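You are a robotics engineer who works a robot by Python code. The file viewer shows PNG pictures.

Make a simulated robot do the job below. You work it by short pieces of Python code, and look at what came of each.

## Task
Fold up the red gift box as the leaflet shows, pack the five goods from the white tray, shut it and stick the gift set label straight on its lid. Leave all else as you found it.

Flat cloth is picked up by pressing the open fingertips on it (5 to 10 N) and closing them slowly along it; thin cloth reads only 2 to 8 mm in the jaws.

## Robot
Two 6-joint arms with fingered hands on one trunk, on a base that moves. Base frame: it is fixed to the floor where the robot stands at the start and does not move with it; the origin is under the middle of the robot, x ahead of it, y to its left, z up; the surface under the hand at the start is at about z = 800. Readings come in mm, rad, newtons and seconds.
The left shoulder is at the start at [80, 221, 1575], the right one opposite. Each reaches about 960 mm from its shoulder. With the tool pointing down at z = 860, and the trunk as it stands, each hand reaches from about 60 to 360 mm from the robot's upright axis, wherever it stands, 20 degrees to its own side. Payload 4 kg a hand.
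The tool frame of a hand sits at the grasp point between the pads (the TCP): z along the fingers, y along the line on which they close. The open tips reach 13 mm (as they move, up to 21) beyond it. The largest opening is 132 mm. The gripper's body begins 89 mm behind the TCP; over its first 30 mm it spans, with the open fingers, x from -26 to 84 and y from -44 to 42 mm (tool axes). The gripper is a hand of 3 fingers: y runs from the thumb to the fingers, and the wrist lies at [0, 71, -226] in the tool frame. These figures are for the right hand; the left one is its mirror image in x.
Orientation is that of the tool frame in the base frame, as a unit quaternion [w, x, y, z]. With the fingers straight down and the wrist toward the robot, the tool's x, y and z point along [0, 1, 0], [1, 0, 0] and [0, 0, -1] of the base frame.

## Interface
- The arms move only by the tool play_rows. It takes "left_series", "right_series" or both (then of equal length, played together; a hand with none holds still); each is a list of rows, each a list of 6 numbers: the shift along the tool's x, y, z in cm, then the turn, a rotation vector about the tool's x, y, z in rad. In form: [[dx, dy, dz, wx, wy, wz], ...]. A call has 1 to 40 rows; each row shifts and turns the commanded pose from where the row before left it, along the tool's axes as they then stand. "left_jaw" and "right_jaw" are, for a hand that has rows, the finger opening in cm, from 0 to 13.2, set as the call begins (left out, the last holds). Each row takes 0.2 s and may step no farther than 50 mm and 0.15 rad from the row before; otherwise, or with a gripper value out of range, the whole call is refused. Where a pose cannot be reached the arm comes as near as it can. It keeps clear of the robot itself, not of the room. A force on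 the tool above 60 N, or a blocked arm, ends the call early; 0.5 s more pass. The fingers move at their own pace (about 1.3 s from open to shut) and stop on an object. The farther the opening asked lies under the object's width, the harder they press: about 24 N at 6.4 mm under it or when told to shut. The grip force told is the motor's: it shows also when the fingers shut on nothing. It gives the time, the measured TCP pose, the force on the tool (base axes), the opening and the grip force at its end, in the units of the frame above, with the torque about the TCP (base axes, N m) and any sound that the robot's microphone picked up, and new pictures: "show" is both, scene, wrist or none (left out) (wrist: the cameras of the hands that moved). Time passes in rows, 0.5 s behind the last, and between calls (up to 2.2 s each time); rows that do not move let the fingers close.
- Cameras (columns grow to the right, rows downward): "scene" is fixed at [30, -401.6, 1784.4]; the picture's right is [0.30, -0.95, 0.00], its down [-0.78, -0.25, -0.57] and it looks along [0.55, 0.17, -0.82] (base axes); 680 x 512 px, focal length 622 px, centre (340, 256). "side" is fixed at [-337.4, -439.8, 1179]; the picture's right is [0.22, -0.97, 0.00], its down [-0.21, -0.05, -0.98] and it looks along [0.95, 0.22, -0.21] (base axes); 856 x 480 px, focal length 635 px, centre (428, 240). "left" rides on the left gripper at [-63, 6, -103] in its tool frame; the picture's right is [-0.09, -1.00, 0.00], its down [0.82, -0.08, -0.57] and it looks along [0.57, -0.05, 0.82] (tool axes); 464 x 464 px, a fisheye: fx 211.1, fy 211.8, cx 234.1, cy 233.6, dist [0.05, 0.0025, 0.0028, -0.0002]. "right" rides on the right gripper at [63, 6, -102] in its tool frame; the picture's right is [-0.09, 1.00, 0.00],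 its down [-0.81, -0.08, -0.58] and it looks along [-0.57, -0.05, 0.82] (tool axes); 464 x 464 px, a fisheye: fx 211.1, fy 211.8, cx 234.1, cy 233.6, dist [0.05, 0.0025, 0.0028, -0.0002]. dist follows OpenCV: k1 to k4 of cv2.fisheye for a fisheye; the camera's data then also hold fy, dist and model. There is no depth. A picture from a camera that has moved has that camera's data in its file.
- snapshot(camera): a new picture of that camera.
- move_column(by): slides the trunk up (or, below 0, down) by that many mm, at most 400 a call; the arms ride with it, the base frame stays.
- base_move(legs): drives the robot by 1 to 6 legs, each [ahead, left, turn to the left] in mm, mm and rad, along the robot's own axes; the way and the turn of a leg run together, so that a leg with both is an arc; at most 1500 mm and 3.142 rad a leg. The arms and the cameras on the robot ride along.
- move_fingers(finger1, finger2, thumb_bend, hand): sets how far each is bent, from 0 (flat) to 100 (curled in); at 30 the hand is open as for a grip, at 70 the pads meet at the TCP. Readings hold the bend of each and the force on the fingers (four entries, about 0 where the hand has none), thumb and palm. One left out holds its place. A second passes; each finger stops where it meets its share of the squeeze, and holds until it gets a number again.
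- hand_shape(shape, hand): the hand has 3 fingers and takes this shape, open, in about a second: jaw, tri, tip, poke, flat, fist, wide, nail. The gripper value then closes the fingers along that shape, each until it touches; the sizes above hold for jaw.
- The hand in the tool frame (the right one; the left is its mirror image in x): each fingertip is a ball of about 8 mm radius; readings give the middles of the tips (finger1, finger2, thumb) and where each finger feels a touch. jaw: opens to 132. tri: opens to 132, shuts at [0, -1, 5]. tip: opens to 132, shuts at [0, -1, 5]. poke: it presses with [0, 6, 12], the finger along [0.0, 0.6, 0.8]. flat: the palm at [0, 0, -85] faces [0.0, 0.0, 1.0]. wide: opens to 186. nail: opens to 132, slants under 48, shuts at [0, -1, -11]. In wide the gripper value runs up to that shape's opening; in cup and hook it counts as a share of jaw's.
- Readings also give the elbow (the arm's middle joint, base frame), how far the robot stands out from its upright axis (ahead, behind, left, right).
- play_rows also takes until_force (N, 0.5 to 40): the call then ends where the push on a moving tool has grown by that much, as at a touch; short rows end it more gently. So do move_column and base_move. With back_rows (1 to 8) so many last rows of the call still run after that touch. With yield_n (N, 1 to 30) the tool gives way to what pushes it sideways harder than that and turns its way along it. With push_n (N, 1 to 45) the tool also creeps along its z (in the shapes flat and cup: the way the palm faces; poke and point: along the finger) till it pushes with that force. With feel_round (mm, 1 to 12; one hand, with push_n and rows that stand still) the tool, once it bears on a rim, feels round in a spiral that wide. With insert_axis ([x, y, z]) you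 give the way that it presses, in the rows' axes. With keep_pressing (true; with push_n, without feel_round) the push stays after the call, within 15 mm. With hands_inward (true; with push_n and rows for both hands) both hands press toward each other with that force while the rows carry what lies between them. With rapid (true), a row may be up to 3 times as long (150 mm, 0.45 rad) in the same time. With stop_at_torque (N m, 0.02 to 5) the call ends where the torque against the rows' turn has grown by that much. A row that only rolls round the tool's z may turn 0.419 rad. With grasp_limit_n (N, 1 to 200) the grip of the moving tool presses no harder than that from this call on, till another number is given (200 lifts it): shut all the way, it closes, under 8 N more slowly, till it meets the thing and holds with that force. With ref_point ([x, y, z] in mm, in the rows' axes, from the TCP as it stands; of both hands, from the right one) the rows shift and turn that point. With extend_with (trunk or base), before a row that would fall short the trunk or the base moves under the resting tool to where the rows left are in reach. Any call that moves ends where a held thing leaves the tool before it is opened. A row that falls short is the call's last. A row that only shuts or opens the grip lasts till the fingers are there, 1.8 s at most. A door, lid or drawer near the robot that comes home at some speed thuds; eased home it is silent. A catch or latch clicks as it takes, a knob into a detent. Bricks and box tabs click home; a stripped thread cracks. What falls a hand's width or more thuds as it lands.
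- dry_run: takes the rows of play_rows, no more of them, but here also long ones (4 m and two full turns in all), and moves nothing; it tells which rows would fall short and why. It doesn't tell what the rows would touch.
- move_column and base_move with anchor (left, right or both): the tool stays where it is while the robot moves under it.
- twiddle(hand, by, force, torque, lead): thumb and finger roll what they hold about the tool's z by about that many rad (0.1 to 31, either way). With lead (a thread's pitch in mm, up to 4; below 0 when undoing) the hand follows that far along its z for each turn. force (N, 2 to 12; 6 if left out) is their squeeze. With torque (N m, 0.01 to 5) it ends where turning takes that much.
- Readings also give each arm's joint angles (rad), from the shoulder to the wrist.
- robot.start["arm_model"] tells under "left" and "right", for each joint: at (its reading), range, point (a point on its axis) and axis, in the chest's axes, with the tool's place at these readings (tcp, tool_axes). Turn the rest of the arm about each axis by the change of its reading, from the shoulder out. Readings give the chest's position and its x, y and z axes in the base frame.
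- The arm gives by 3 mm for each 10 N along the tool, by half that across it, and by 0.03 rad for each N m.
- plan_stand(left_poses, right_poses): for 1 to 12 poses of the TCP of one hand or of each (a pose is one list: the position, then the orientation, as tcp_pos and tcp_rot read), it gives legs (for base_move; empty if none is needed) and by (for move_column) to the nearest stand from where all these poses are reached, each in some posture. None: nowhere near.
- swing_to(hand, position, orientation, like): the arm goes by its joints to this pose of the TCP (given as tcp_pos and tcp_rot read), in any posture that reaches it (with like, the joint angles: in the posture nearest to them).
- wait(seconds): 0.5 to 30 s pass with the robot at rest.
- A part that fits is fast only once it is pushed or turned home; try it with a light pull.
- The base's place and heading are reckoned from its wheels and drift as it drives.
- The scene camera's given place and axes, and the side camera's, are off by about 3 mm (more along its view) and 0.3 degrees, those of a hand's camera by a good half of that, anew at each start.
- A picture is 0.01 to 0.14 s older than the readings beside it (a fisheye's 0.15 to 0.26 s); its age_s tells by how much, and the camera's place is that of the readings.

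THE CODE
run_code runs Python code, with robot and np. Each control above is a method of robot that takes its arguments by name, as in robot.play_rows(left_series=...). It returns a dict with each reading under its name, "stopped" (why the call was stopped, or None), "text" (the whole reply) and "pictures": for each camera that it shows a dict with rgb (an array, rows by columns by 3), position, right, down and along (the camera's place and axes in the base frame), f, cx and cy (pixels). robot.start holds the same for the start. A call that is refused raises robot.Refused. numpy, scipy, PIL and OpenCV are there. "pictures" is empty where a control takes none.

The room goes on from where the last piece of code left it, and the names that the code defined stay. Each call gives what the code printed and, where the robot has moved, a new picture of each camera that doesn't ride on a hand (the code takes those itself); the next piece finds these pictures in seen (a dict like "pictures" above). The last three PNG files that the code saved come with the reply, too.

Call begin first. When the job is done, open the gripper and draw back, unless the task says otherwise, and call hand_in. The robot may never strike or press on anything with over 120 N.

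Request:
begin()

```text
The code runs in /workdir/runs/start0.
t: 0.0
left_tcp_pos: [628.1, 207.8, 984.2]
left_tcp_rot: [-0.002, 0.707, 0.707, 0.0]
left_wrist_force: [-0.3, -0.2, 0.2]
left_torque: [0.03, 0.02, 0.02]
left_finger_gap: 131.7
left_finger_force: 0.0
left_shape: jaw
left_bend: [30.0, 30.0, 30.0]
left_finger forces: [0.1, 0.1, 0.0, 0.0, 0.1, 0.1]
left_fingertips: [[-12.2, 74.4, 4.5], [12.2, 74.2, 5.2], [0.2, -74.7, 3.4]]
left_joint angles: [-0.019, 0.796, 0.0, 0.51, 0.014, -2.002, 0.021]
left_elbow: [375.3, 215.2, 1341.2]
right_tcp_pos: [413.9, -656.6, 968.9]
right_tcp_rot: [-0.001, 0.707, 0.707, 0.0]
right_wrist_force: [1.3, -0.9, -0.1]
right_torque: [-0.01, -0.05, 0.01]
right_finger_gap: 132.3
right_finger_force: 0.1
right_shape: jaw
right_bend: [30.0, 30.0, 30.0]
right_finger forces: [0.1, 0.0, 0.0, 0.1, 0.0, 0.0]
right_fingertips: [[12.3, 73.5, 4.9], [-12.5, 74.3, 4.4], [-0.3, -75.1, 4.1]]
right_joint angles: [0.826, 0.675, 0.0, 0.688, -0.511, -1.841, -0.841]
right_elbow: [257.4, -417.8, 1305.0]
trunk travel left (down, up): [-827.0, 13.0]
robot x, y, heading: [-1.2, 2.2, 0.001]
stands out: [754.0, 290.0, 292.0, 711.0]
chest position: [4.2, -2.1, 1574.8]
chest axes: [[1.0, 0.0, -0.0032], [0.0, 1.0, 0.0012], [0.0032, -0.0012, 1.0]]
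at 0 s; pictures: scene, side
```

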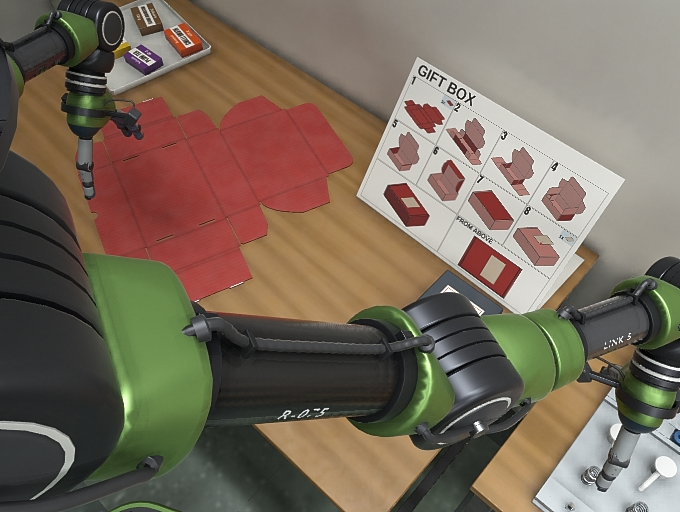

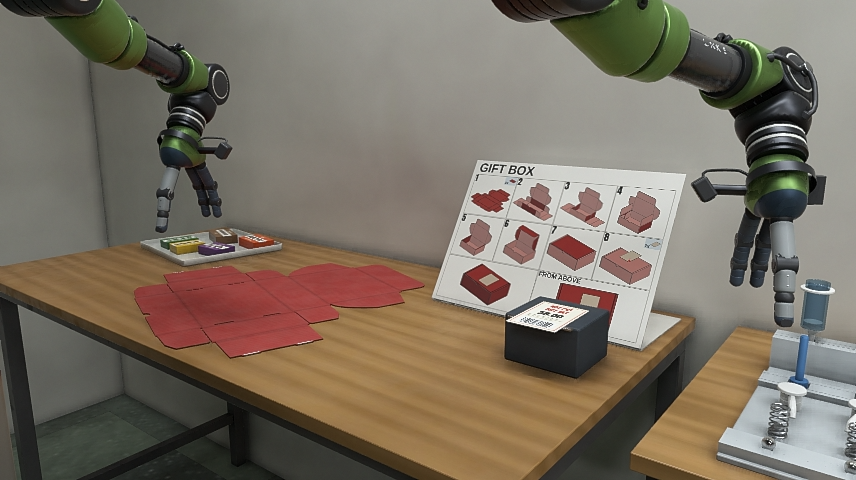

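```python
import numpy as np, cv2
from PIL import Image
print(robot.start.keys())
print(robot.start['arm_model'])
def save(p,name,crop=None,s=1):
    a=p['rgb'] if isinstance(p,dict) else p
    if crop: a=a[crop[1]:crop[3],crop[0]:crop[2]]
    im=Image.fromarray(np.ascontiguousarray(a))
    if s!=1: im=im.resize((int(im.width*s),int(im.height*s)),Image.LANCZOS)
    im.save(name)
sc=robot.start['pictures']['scene']
print({k:v for k,v in sc.items() if k!='rgb'})
save(sc,'a.png',(340,40,640,330),4)
r=robot.snapshot(camera='left'); print(r.keys())
pl=r['pictures']['left']; print({k:v for k,v in pl.items() if k!='rgb'})
save(pl,'l.png',None,2)
save(sc,'b.png',(60,0,380,320),4)
```

```text
dict_keys(['stopped', 'text', 't', 'left_tcp_pos', 'left_tcp_rot', 'left_wrist_force', 'left_torque', 'left_finger_gap', 'left_finger_force', 'left_shape', 'left_bend', 'left_finger forces', 'left_fingertips', 'left_joint angles', 'left_elbow', 'right_tcp_pos', 'right_tcp_rot', 'right_wrist_force', 'right_torque', 'right_finger_gap', 'right_finger_force', 'right_shape', 'right_bend', 'right_finger forces', 'right_fingertips', 'right_joint angles', 'right_elbow', 'trunk travel left (down, up)', 'robot x, y, heading', 'stands out', 'chest position', 'chest axes', 'pictures', 'arm_model'])
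{'left': {'at': [-0.0192, 0.79657, 0.0, 0.50999, 0.01379, -2.00277, 0.02025], 'range': [[-1.8675, 1.8675], [-1.15192, 2.16421], [0.0, 0.0], [0.03491, 2.56563], [-2.86234, 2.86234], [-2.00713, 2.00713], [-3.00197, 3.00197]], 'point': [[74.6, 222.9, 103.7], [75.0, 222.8, 0.1], [155.7, 221.1, -78.3], [370.3, 216.8, -234.0], [466.2, 214.9, -298.9], [690.9, 210.5, -358.9], [646.2, 210.5, -412.7]], 'axis': [[-0.0032, 0.0012, 1.0], [-0.0192, -0.9998, 0.0012], [0.0, 0.0, 0.0], [-0.0192, -0.9998, 0.0012], [-0.9659, 0.0188, 0.2581], [-0.0156, -0.9998, 0.0145], [0.6389, 0.0011, 0.7693]], 'slides': [False, False, False, False, False, False, False], 'tcp': [621.3, 210.2, -584.9], 'tool_axes': [[0.0, 1.0, -0.0015], [1.0, 0.0, 0.005], [0.005, -0.0015, -1.0]]}, 'right': {'at': [0.82537, 0.67544, 0.0, 0.68731, -0.51068, -1.84097, -0.84195], 'range': [[-1.8675, 1.8675], [-1.15192, 2.16421], [0.0, 0.0], [0.03491, 2.56563], [-2.86234, 2.86234], [-2.00713, 2.00713], [-3.00197, 3.00197]], 'point': [[74.6, -218.7, 104.3], [75.0, -218.9, 0.7], [123.0, -270.7, -86.9], [254.9, -413.2, -267.5], [322.4, -486.2, -326.9], [476.9, -653.5, -374.2], [432.2, -653.6, -428.1]], 'axis': [[0.0032, -0.0012, -1.0], [-0.7348, -0.6783, -0.0015], [0.0, 0.0, 0.0], [-0.7348, -0.6783, -0.0015], [0.6643, -0.7192, -0.2036], [-0.5741, -0.6653, 0.4772], [-0.6386, -0.001, -0.7696]], 'slides': [False, False, False, False, False, False, False], 'tcp': [407.5, -653.8, -600.2], 'tool_axes': [[0.0001, 1.0, -0.0013], [1.0, -0.0001, 0.0055], [0.0055, -0.0013, -1.0]]}}
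{'position': array([  30. , -401.6, 1784.4]), 'right': array([ 0.3008, -0.9537,  0.    ]), 'down': array([-0.7813, -0.2464, -0.5735]), 'along': array([ 0.5469,  0.1725, -0.8192]), 'f': 621.5, 'cx': 340.0, 'cy': 256.0, 'age_s': 0.028}
dict_keys(['stopped', 'text', 'taken', 'pictures'])
{'position': array([ 633.9,  144.6, 1088.7]), 'right': array([-9.958e-01, -9.180e-02,  3.000e-04]), 'down': array([-0.0747,  0.8135,  0.5767]), 'along': array([-0.0532,  0.5742, -0.8169]), 'f': 211.1, 'cx': 234.1, 'cy': 233.6, 'fy': 211.8, 'dist': array([ 0.05  ,  0.0025,  0.0028, -0.0002]), 'model': 'fisheye', 'age_s': 0.177}
at 0 s; pictures: a.png, l.png, b.png
```

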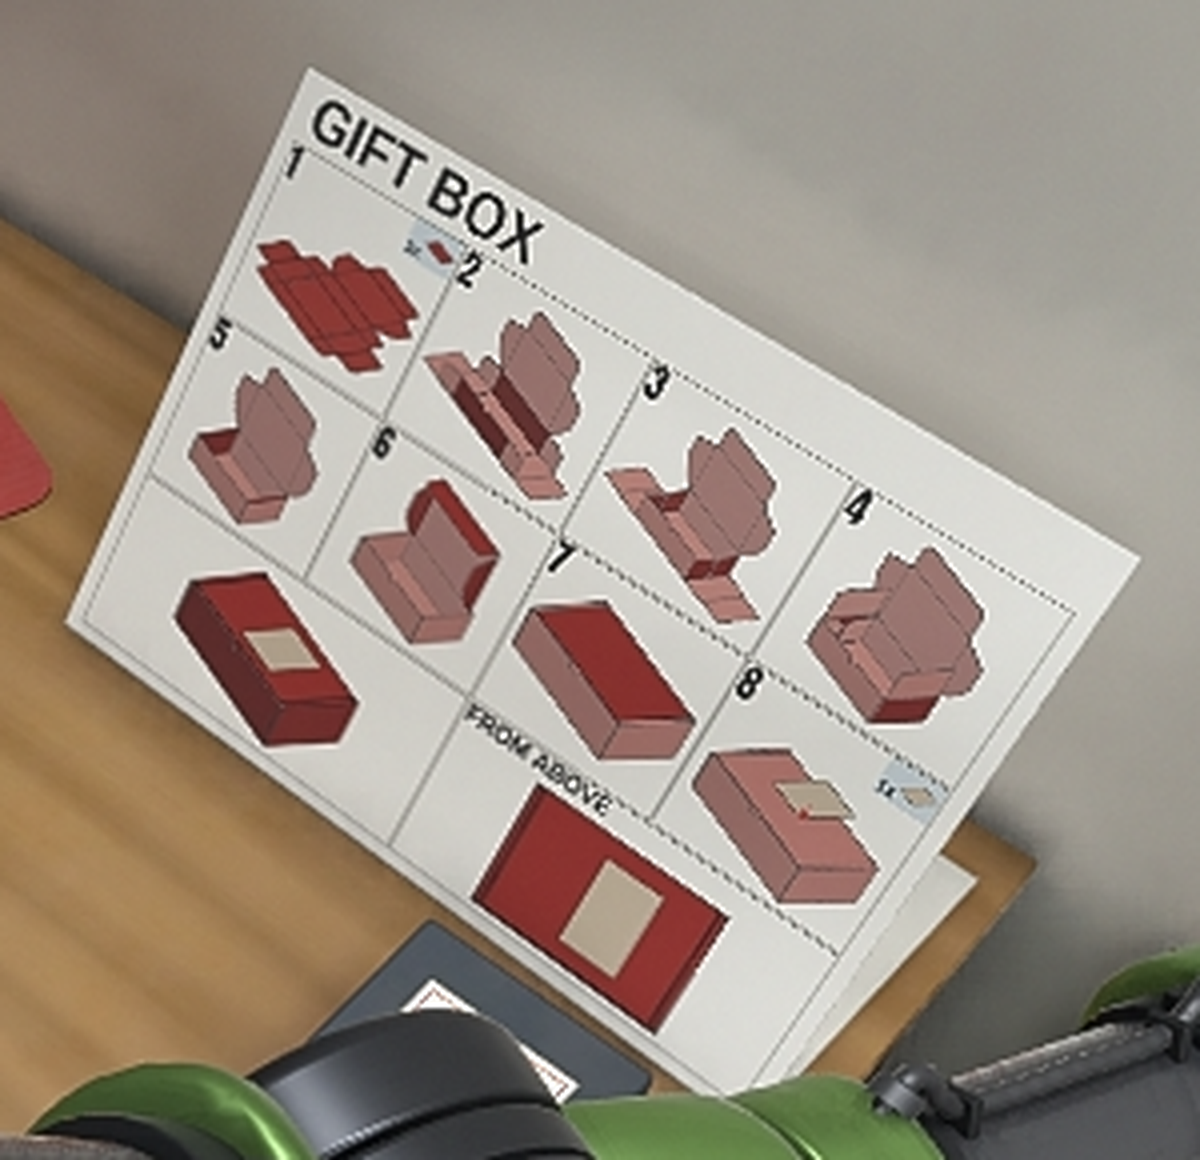

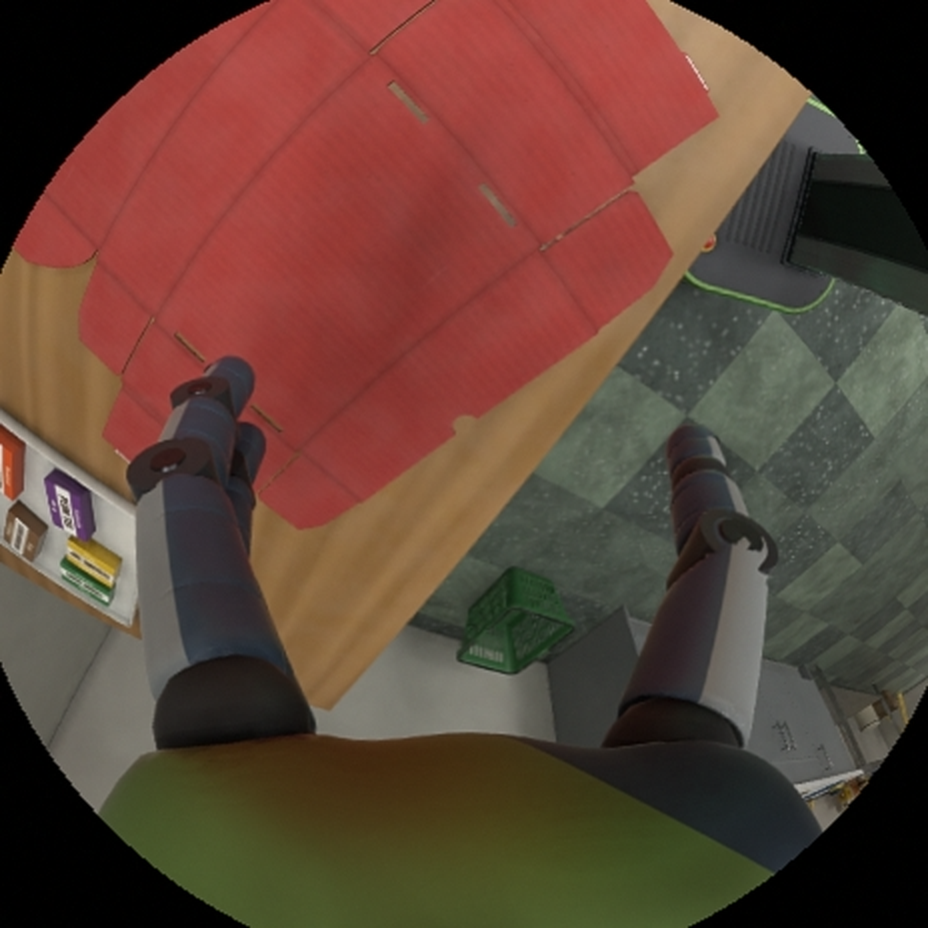

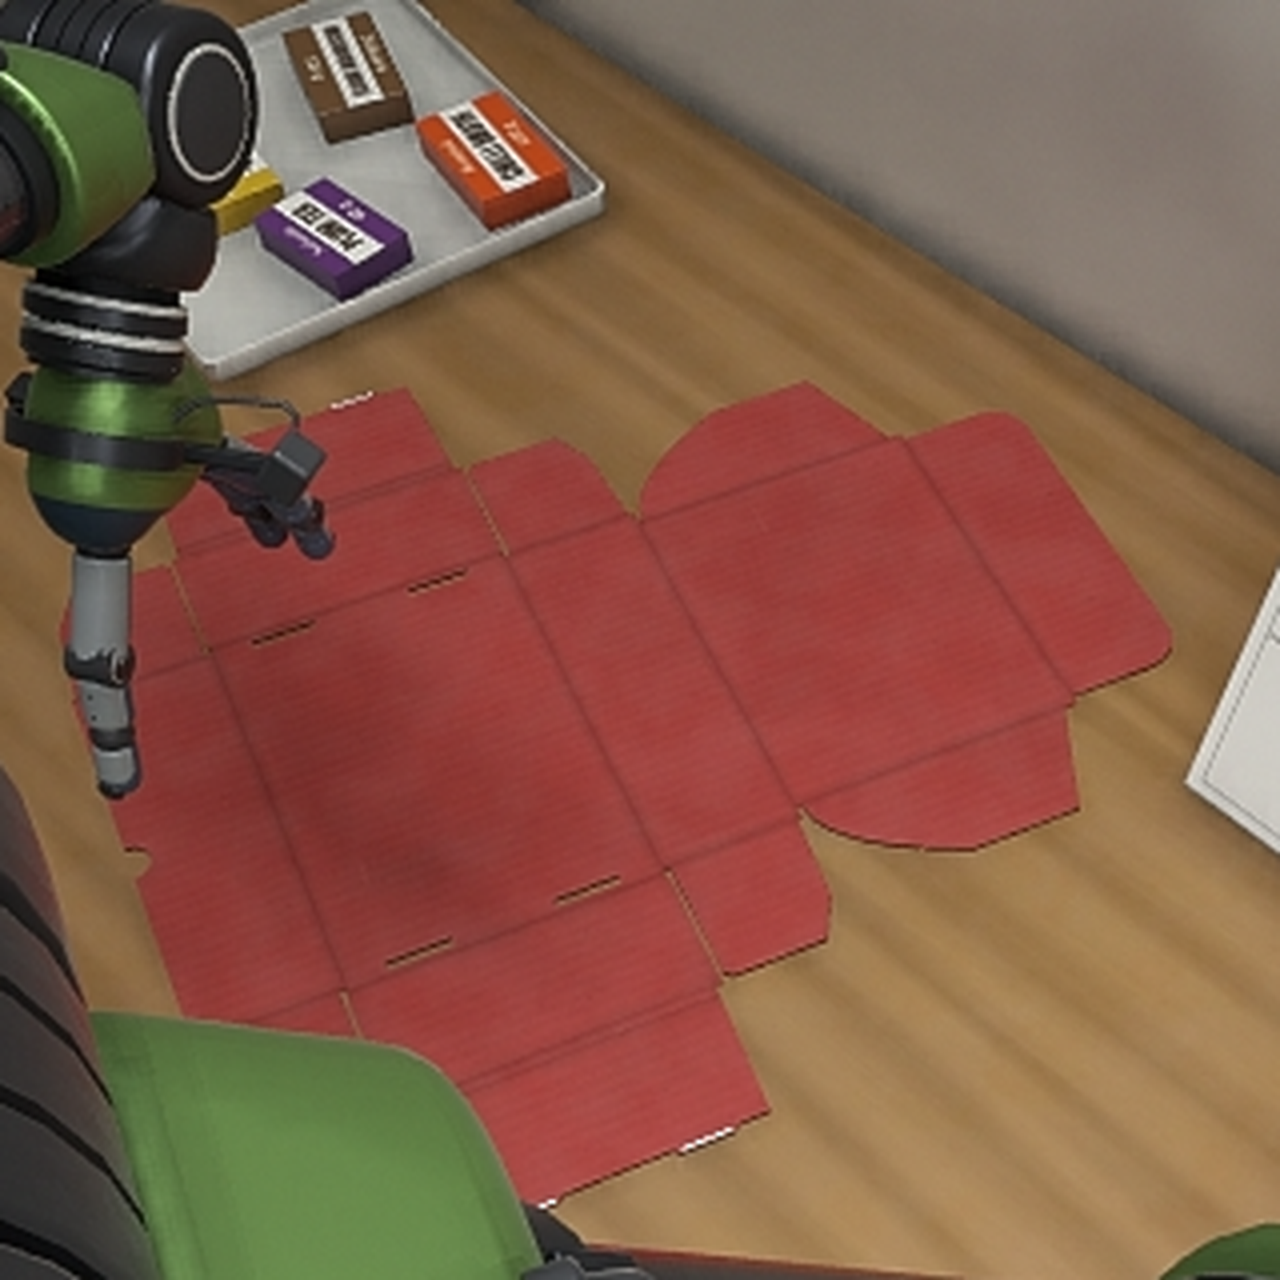

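```python
from scipy.spatial.transform import Rotation as Rot
def proj(p,P):
    P=np.asarray(P,float); d=P-p['position']
    x=d@p['right']; y=d@p['down']; z=d@p['along']
    if p.get('model')=='fisheye':
        r=np.hypot(x,y); th=np.arctan2(r,z); k=p['dist']
        td=th*(1+k[0]*th**2+k[1]*th**4+k[2]*th**6+k[3]*th**8)
        s=td/np.maximum(r,1e-9)
        return np.stack([p['cx']+p['f']*x*s,p['cy']+p['fy']*y*s],-1)
    z=np.where(z>1,z,np.nan)
    return np.stack([p['cx']+p['f']*x/z,p['cy']+p['f']*y/z],-1)
def ray(p,u,v):
    if p.get('model')=='fisheye':
        a=(u-p['cx'])/p['f']; b=(v-p['cy'])/p['fy']; td=np.hypot(a,b); th=td; k=p['dist']
        for i in range(20):
            th=td/(1+k[0]*th**2+k[1]*th**4+k[2]*th**6+k[3]*th**8)
        s=np.sin(th)/max(td,1e-9); d=a*s*p['right']+b*s*p['down']+np.cos(th)*p['along']
    else:
        d=(u-p['cx'])/p['f']*p['right']+(v-p['cy'])/p['f']*p['down']+p['along']
    return d/np.linalg.norm(d)
def onz(p,u,v,z):
    d=ray(p,u,v); return p['position']+d*(z-p['position'][2])/d[2]
def tri(obs):
    A=np.zeros((3,3));b=np.zeros(3)
    for p,u,v in obs:
        d=ray(p,u,v);M=np.eye(3)-np.outer(d,d);A+=M;b+=M@p['position']
    X=np.linalg.solve(A,b)
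    return X,[np.round(proj(p,X)-[u,v],1) for p,u,v in obs]
def plane(p,O,ex,ey,xr,yr,s=2,grid=50):
    # picture of plane: columns along ex, rows downward along -ey
    xs=np.arange(xr[0],xr[1],1/s); ys=np.arange(yr[1],yr[0],-1/s)
    X,Y=np.meshgrid(xs,ys)
    P=np.asarray(O,float)+X[...,None]*np.asarray(ex,float)+Y[...,None]*np.asarray(ey,float)
    uv=np.nan_to_num(proj(p,P),nan=-10).astype(np.float32)
    im=cv2.remap(np.ascontiguousarray(p['rgb']),uv[...,0],uv[...,1],cv2.INTER_CUBIC)
    if grid:
        ov=im.copy()
        for x in range(int(np.ceil(xr[0]/grid))*grid,int(xr[1]),grid):
            c=int(round((x-xr[0])*s)); cv2.line(ov,(c,0),(c,im.shape[0]),(0,255,255),1); cv2.putText(im,str(x),(c+2,12),0,0.4,(255,255,0),1);cv2.putText(ov,str(x),(c+2,12),0,0.4,(255,255,0),1)
        for y in range(int(np.ceil(yr[0]/grid))*grid,int(yr[1]),grid):
            c=int(round((yr[1]-y)*s)); cv2.line(ov,(0,c),(im.shape[1],c),(0,255,255),1); cv2.putText(im,str(y),(2,c-2),0,0.4,(255,255,0),1);cv2.putText(ov,str(y),(2,c-2),0,0.4,(255,255,0),1)
        im=cv2.addWeighted(ov,0.3,im,0.7,0)
    return im
sd=robot.start['pictures']['side']
save(plane(sc,[0,0,800],[0,-1,0],[1,0,0],(-900,700),(100,1400),0.8,100),'a.png')
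save(plane(sd,[0,0,800],[0,-1,0],[1,0,0],(-900,700),(100,1400),0.8,100),'b.png')
save(plane(pl,[0,0,800],[0,-1,0],[1,0,0],(-900,700),(100,1400),0.8,100),'c.png')
```

```text
at 0 s; pictures: a.png, b.png, c.png
```

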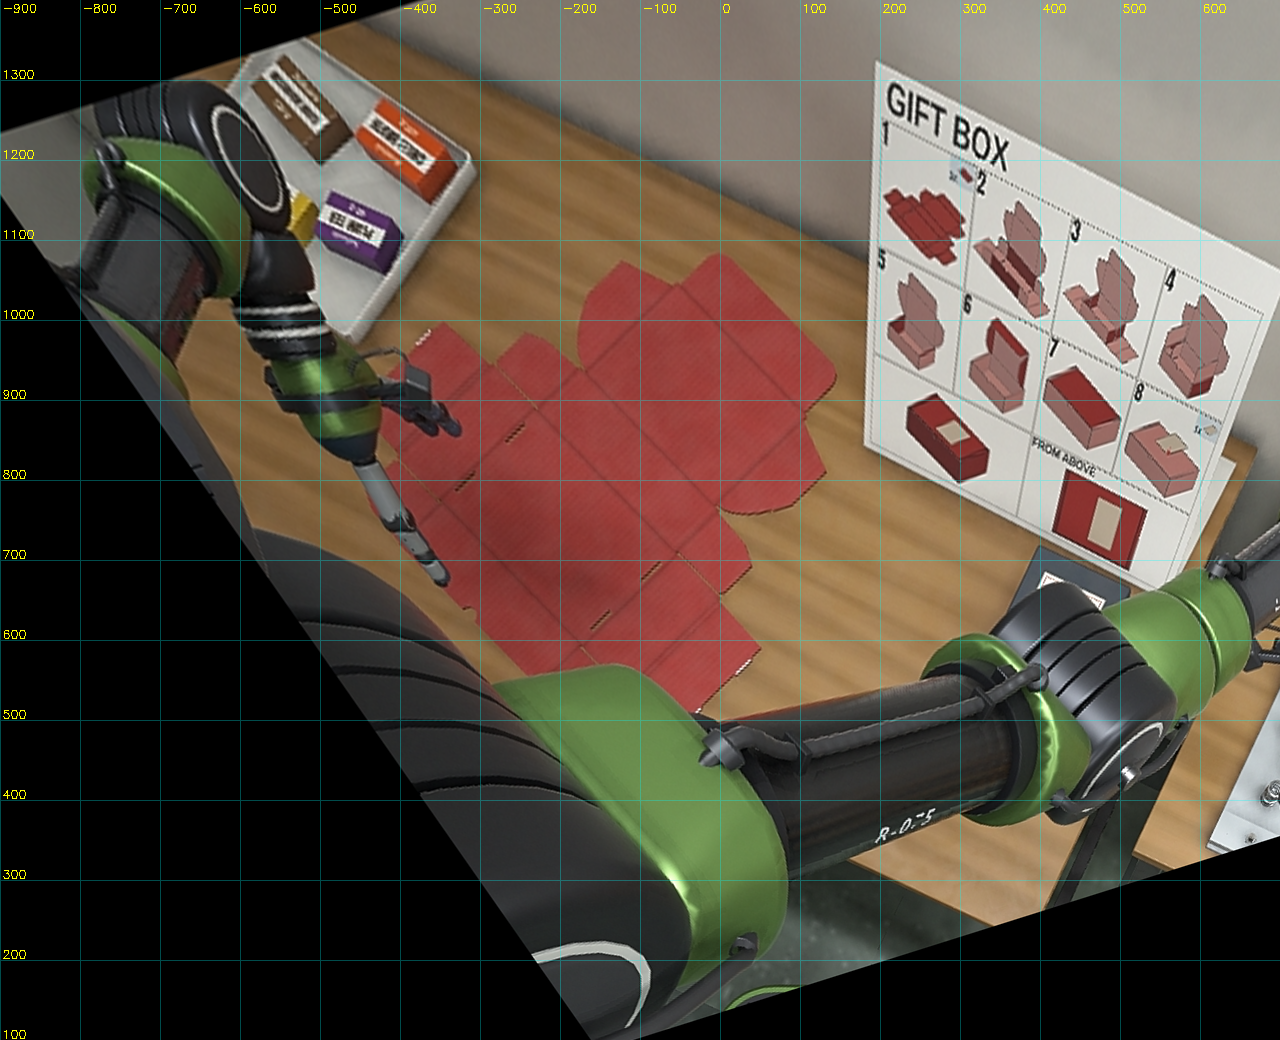

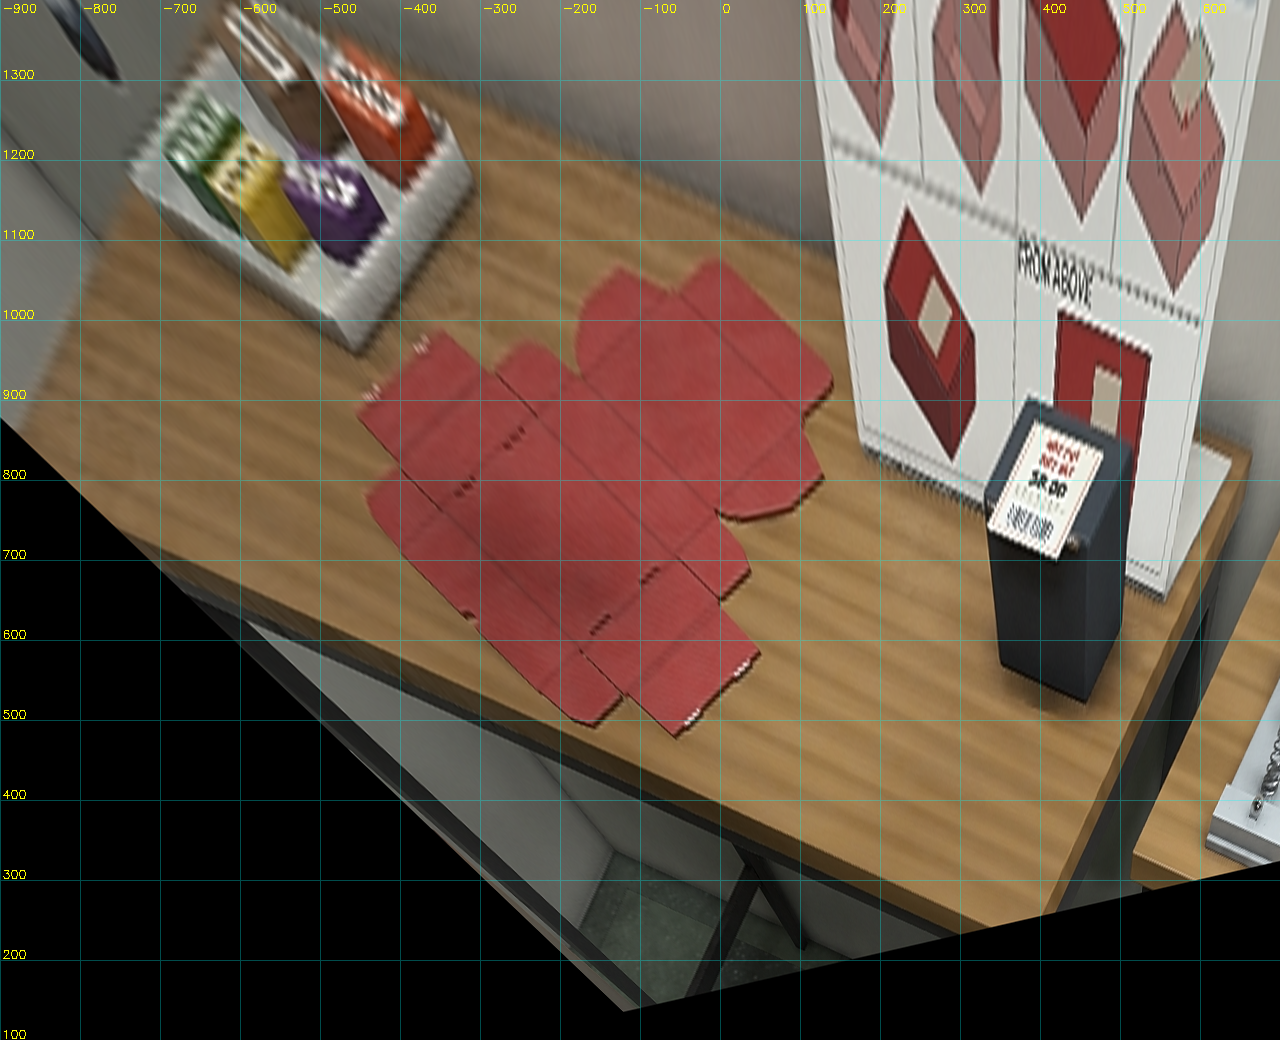

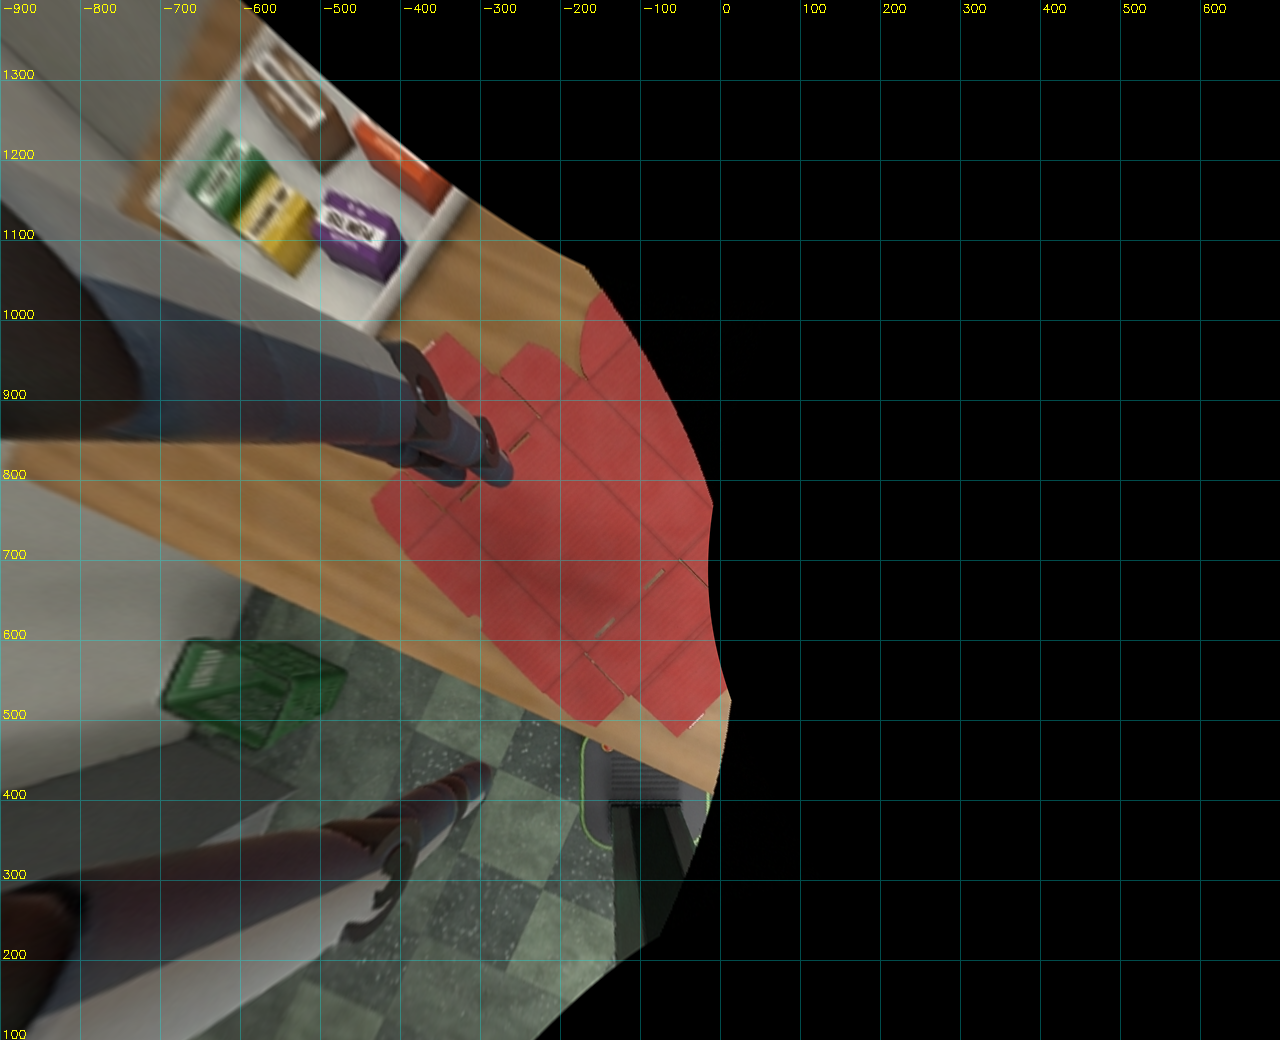

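```python
a=np.radians(-45); U0=np.array([np.sin(a),-np.cos(a),0.]); V0=np.array([np.cos(a),np.sin(a),0.])
print(U0,V0)
O0=np.array([733,202,802.])
save(plane(sc,O0,U0,V0,(-320,320),(-190,430),2,50),'a.png')
save(plane(pl,O0,U0,V0,(-320,320),(-190,430),2,50),'b.png')
save(sd,'c.png',(120,220,440,370),4)
```

```text
[-0.70710678 -0.70710678  0.        ] [ 0.70710678 -0.70710678  0.        ]
at 0 s; pictures: a.png, b.png, c.png
```

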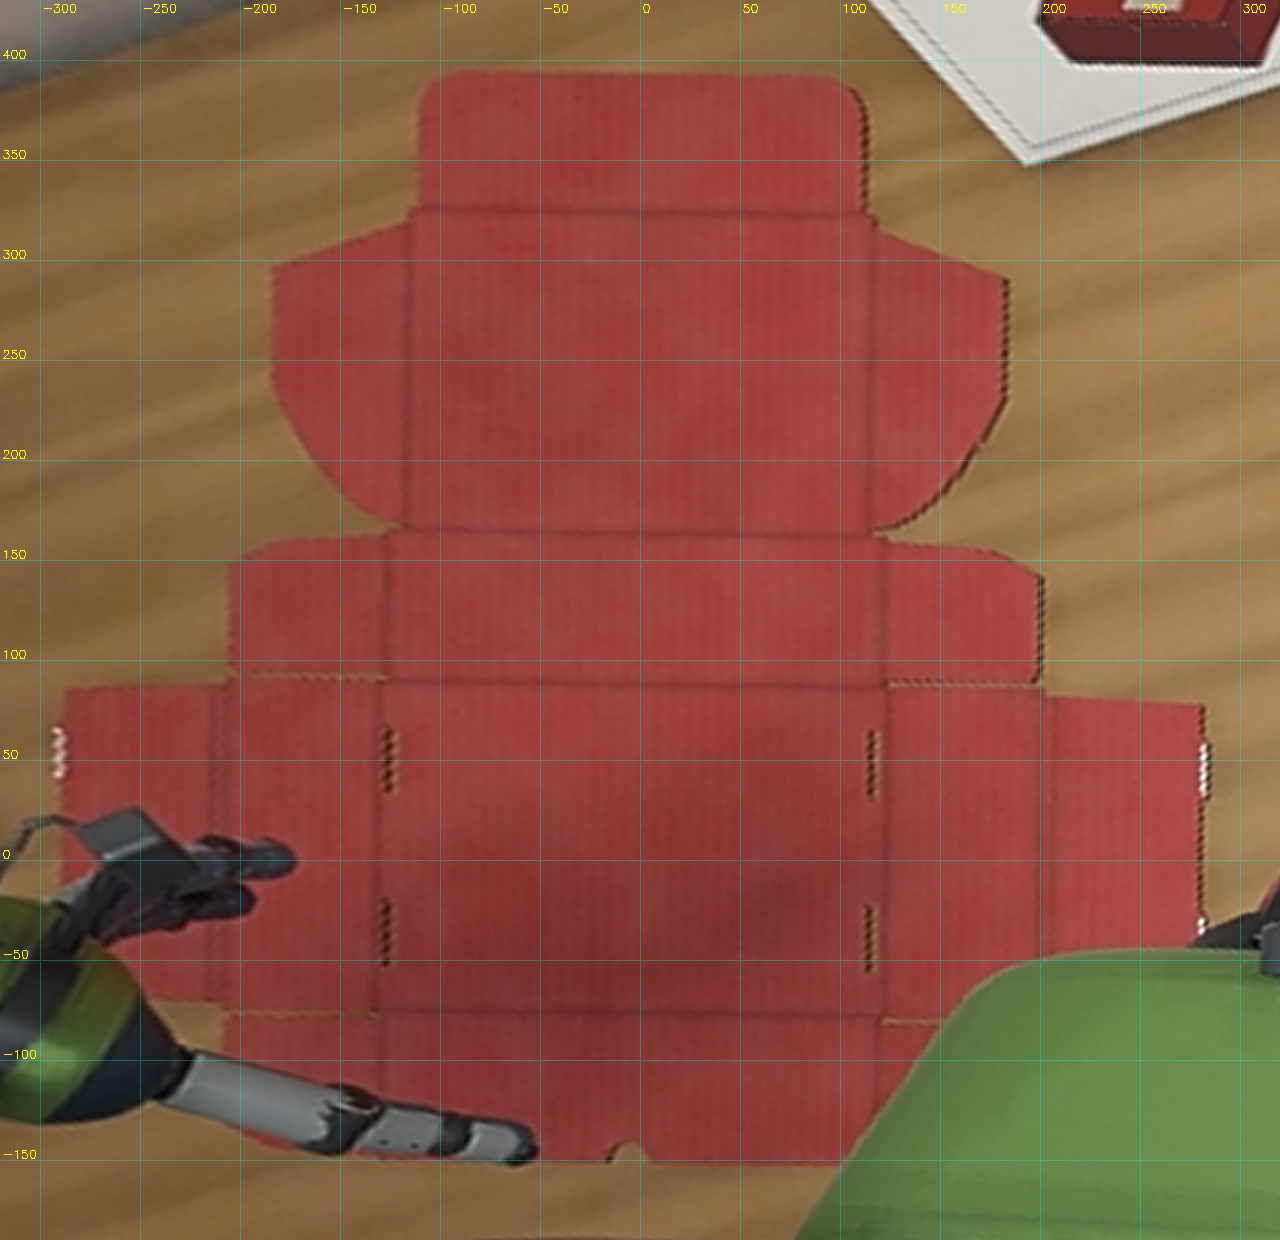

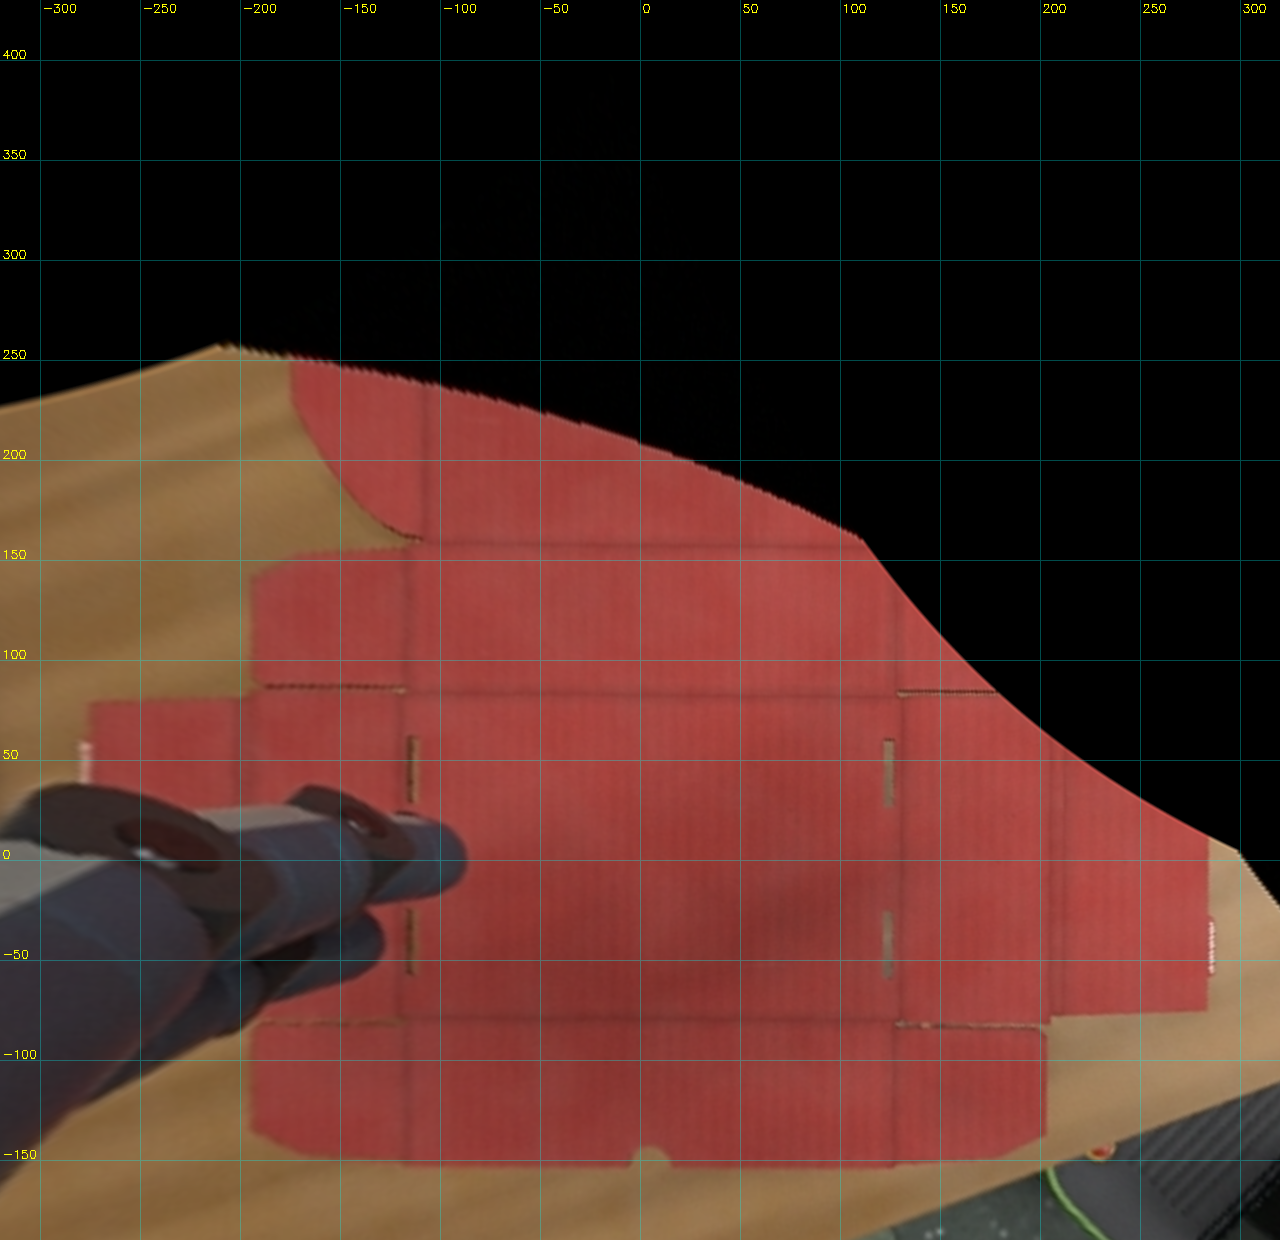

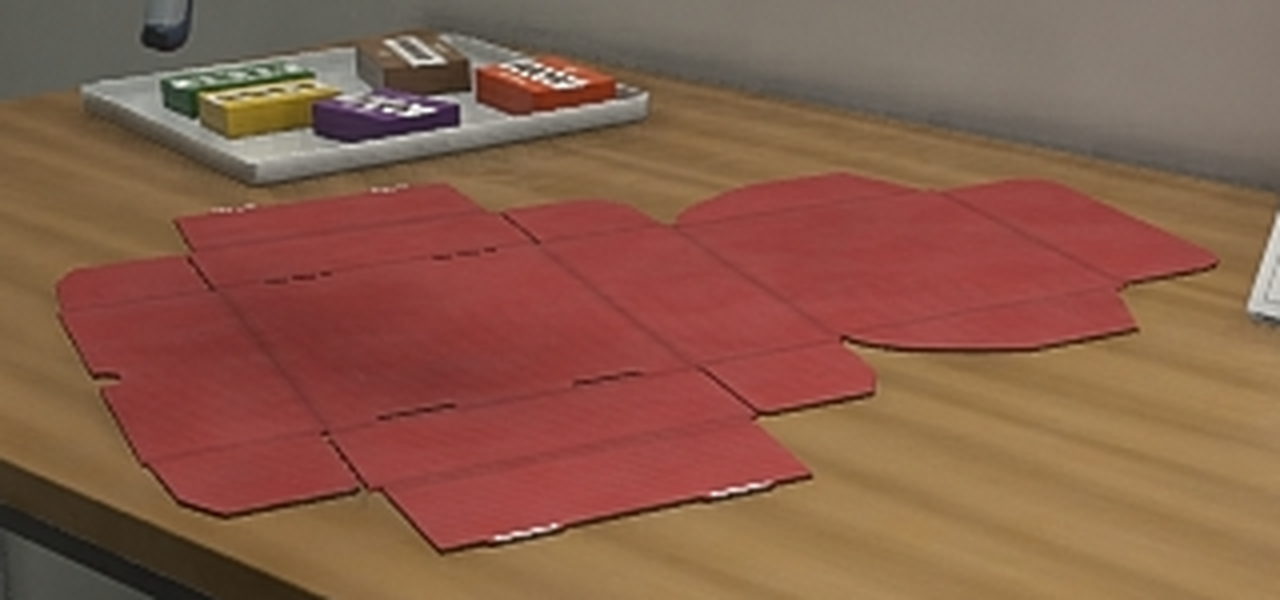

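```python
from scipy.optimize import least_squares
np.set_printoptions(precision=2,suppress=True,linewidth=160)
AM=robot.start['arm_model']
S=dict(robot.start)
def q2R(q): return Rot.from_quat([q[1],q[2],q[3],q[0]]).as_matrix()
def R2q(R):
    q=Rot.from_matrix(R).as_quat(); return [float(q[3]),float(q[0]),float(q[1]),float(q[2])]
def rv(axis,ang):
    a=np.asarray(axis,float); a=a/np.linalg.norm(a); K=np.array([[0,-a[2],a[1]],[a[2],0,-a[0]],[-a[1],a[0],0]])
    return np.eye(3)+np.sin(ang)*K+(1-np.cos(ang))*K@K
def rd(axis,deg): return rv(axis,np.radians(deg))
def orth(M):
    u,s,vt=np.linalg.svd(M); return u@vt
def chest(): return np.array(S['chest position']),orth(np.array(S['chest axes']).T)
def fk(h,q,ch=None):
    m=AM[h]; cp,cR=ch or chest()
    R=np.eye(3); t=np.zeros(3); pts=[]
    for i in range(7):
        p=np.array(m['point'][i]); pts.append(R@p+t)
        if i==2: continue
        Ri=rv(m['axis'][i],q[i]-m['at'][i]); t=R@(p-Ri@p)+t; R=R@Ri
    P=R@np.array(m['tcp'])+t; Rt=R@orth(np.array(m['tool_axes']).T)
    return cp+cR@P,cR@Rt,[cp+cR@p for p in pts]
JI=[0,1,3,4,5,6]
def ik(h,P,R,q0=None,ch=None):
    m=AM[h]; q0=np.array(S[h+'_joint angles'] if q0 is None else q0,float)
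    lo=np.array([m['range'][i][0] for i in JI]); hi=np.array([m['range'][i][1] for i in JI])
    def f(x):
        q=np.zeros(7); q[JI]=x; p,r,_=fk(h,q,ch)
        return np.r_[p-P,200*Rot.from_matrix(r@R.T).as_rotvec()]
    s=least_squares(f,np.clip(q0[JI],lo+1e-4,hi-1e-4),bounds=(lo,hi),max_nfev=60)
    q=np.zeros(7); q[JI]=s.x
    return q,np.linalg.norm(s.fun),min((s.x-lo).min(),(hi-s.x).min())
def ikall(h,P,R,ch=None):
    out=[]
    for j4 in (-2,0,2):
      for j5 in (-1.2,1.2):
        for j6 in (-2,0,2):
            q,e,mg=ik(h,P,R,[0,0.5,0,1.0,j4,j5,j6],ch)
            if e<1 and not any(np.abs(q-o[0]).max()<0.05 for o in out): out.append((q,e,mg))
    return out
def pose(h): return np.array(S[h+'_tcp_pos']),q2R(S[h+'_tcp_rot'])
for h in('left','right'):
    p,R,pts=fk(h,S[h+'_joint angles']); print(p,pose(h)[0]); print(R); print(pts)
print(S['text'])
```

```text
[623.47 208.93 987.81] [628.1 207.8 984.2]
[[-0.  1.  0.]
 [ 1.  0. -0.]
 [-0.  0. -1.]]
[array([  79.13,  220.68, 1678.53]), array([  79.2 ,  220.7 , 1574.93]), array([ 159.6 ,  219.11, 1496.22]), array([ 373.62,  215.04, 1339.71]), array([ 469.27,  213.24, 1274.45]), array([ 693.75,  208.96, 1213.6 ]), array([ 648.89,  209.  , 1159.93])]
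[ 409.42 -655.49  972.49] [ 413.9 -656.6  968.9]
[[ 0.  1.  0.]
 [ 1. -0. -0.]
 [-0.  0. -1.]]
[array([  79.13, -220.92, 1678.6 ]), array([  79.2, -221. , 1575. ]), array([ 126.86, -272.7 , 1487.15]), array([ 258.04, -415.  , 1305.87]), array([ 325.31, -487.99, 1246.2 ]), array([ 479.56, -655.33, 1198.26]), array([ 434.69, -655.36, 1144.5 ])]
t: 0.0
left_tcp_pos: [628.1, 207.8, 984.2]
left_tcp_rot: [-0.002, 0.707, 0.707, 0.0]
left_wrist_force: [-0.3, -0.2, 0.2]
left_torque: [0.03, 0.02, 0.02]
left_finger_gap: 131.7
left_finger_force: 0.0
left_shape: jaw
left_bend: [30.0, 30.0, 30.0]
left_finger forces: [0.1, 0.1, 0.0, 0.0, 0.1, 0.1]
left_fingertips: [[-12.2, 74.4, 4.5], [12.2, 74.2, 5.2], [0.2, -74.7, 3.4]]
left_joint angles: [-0.019, 0.796, 0.0, 0.51, 0.014, -2.002, 0.021]
left_elbow: [375.3, 215.2, 1341.2]
right_tcp_pos: [413.9, -656.6, 968.9]
right_tcp_rot: [-0.001, 0.707, 0.707, 0.0]
right_wrist_force: [1.3, -0.9, -0.1]
right_torque: [-0.01, -0.05, 0.01]
right_finger_gap: 132.3
right_finger_force: 0.1
right_shape: jaw
right_bend: [30.0, 30.0, 30.0]
right_finger forces: [0.1, 0.0, 0.0, 0.1, 0.0, 0.0]
right_fingertips: [[12.3, 73.5, 4.9], [-12.5, 74.3, 4.4], [-0.3, -75.1, 4.1]]
right_joint angles: [0.826, 0.675, 0.0, 0.688, -0.511, -1.841, -0.841]
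right_elbow: [257.4, -417.8, 1305.0]
trunk travel left (down, up): [-827.0, 13.0]
robot x, y, heading: [-1.2, 2.2, 0.001]
stands out: [754.0, 290.0, 292.0, 711.0]
chest position: [4.2, -2.1, 1574.8]
chest axes: [[1.0, 0.0, -0.0032], [0.0, 1.0, 0.0012], [0.0032, -0.0012, 1.0]]
at 0 s; pictures: none, as the robot has not moved
```

```python
pr=robot.snapshot(camera='right')['pictures']['right']
save(pr,'r.png',None,2)
save(plane(pl,[0,0,0],[0,-1,0],[1,0,0],(-2500,700),(-1200,1800),0.35,500),'a.png')
save(plane(sd,[0,0,0],[0,-1,0],[1,0,0],(-2500,700),(-1200,1800),0.35,500),'b.png')
```

```text
at 0 s; pictures: r.png, a.png, b.png
```

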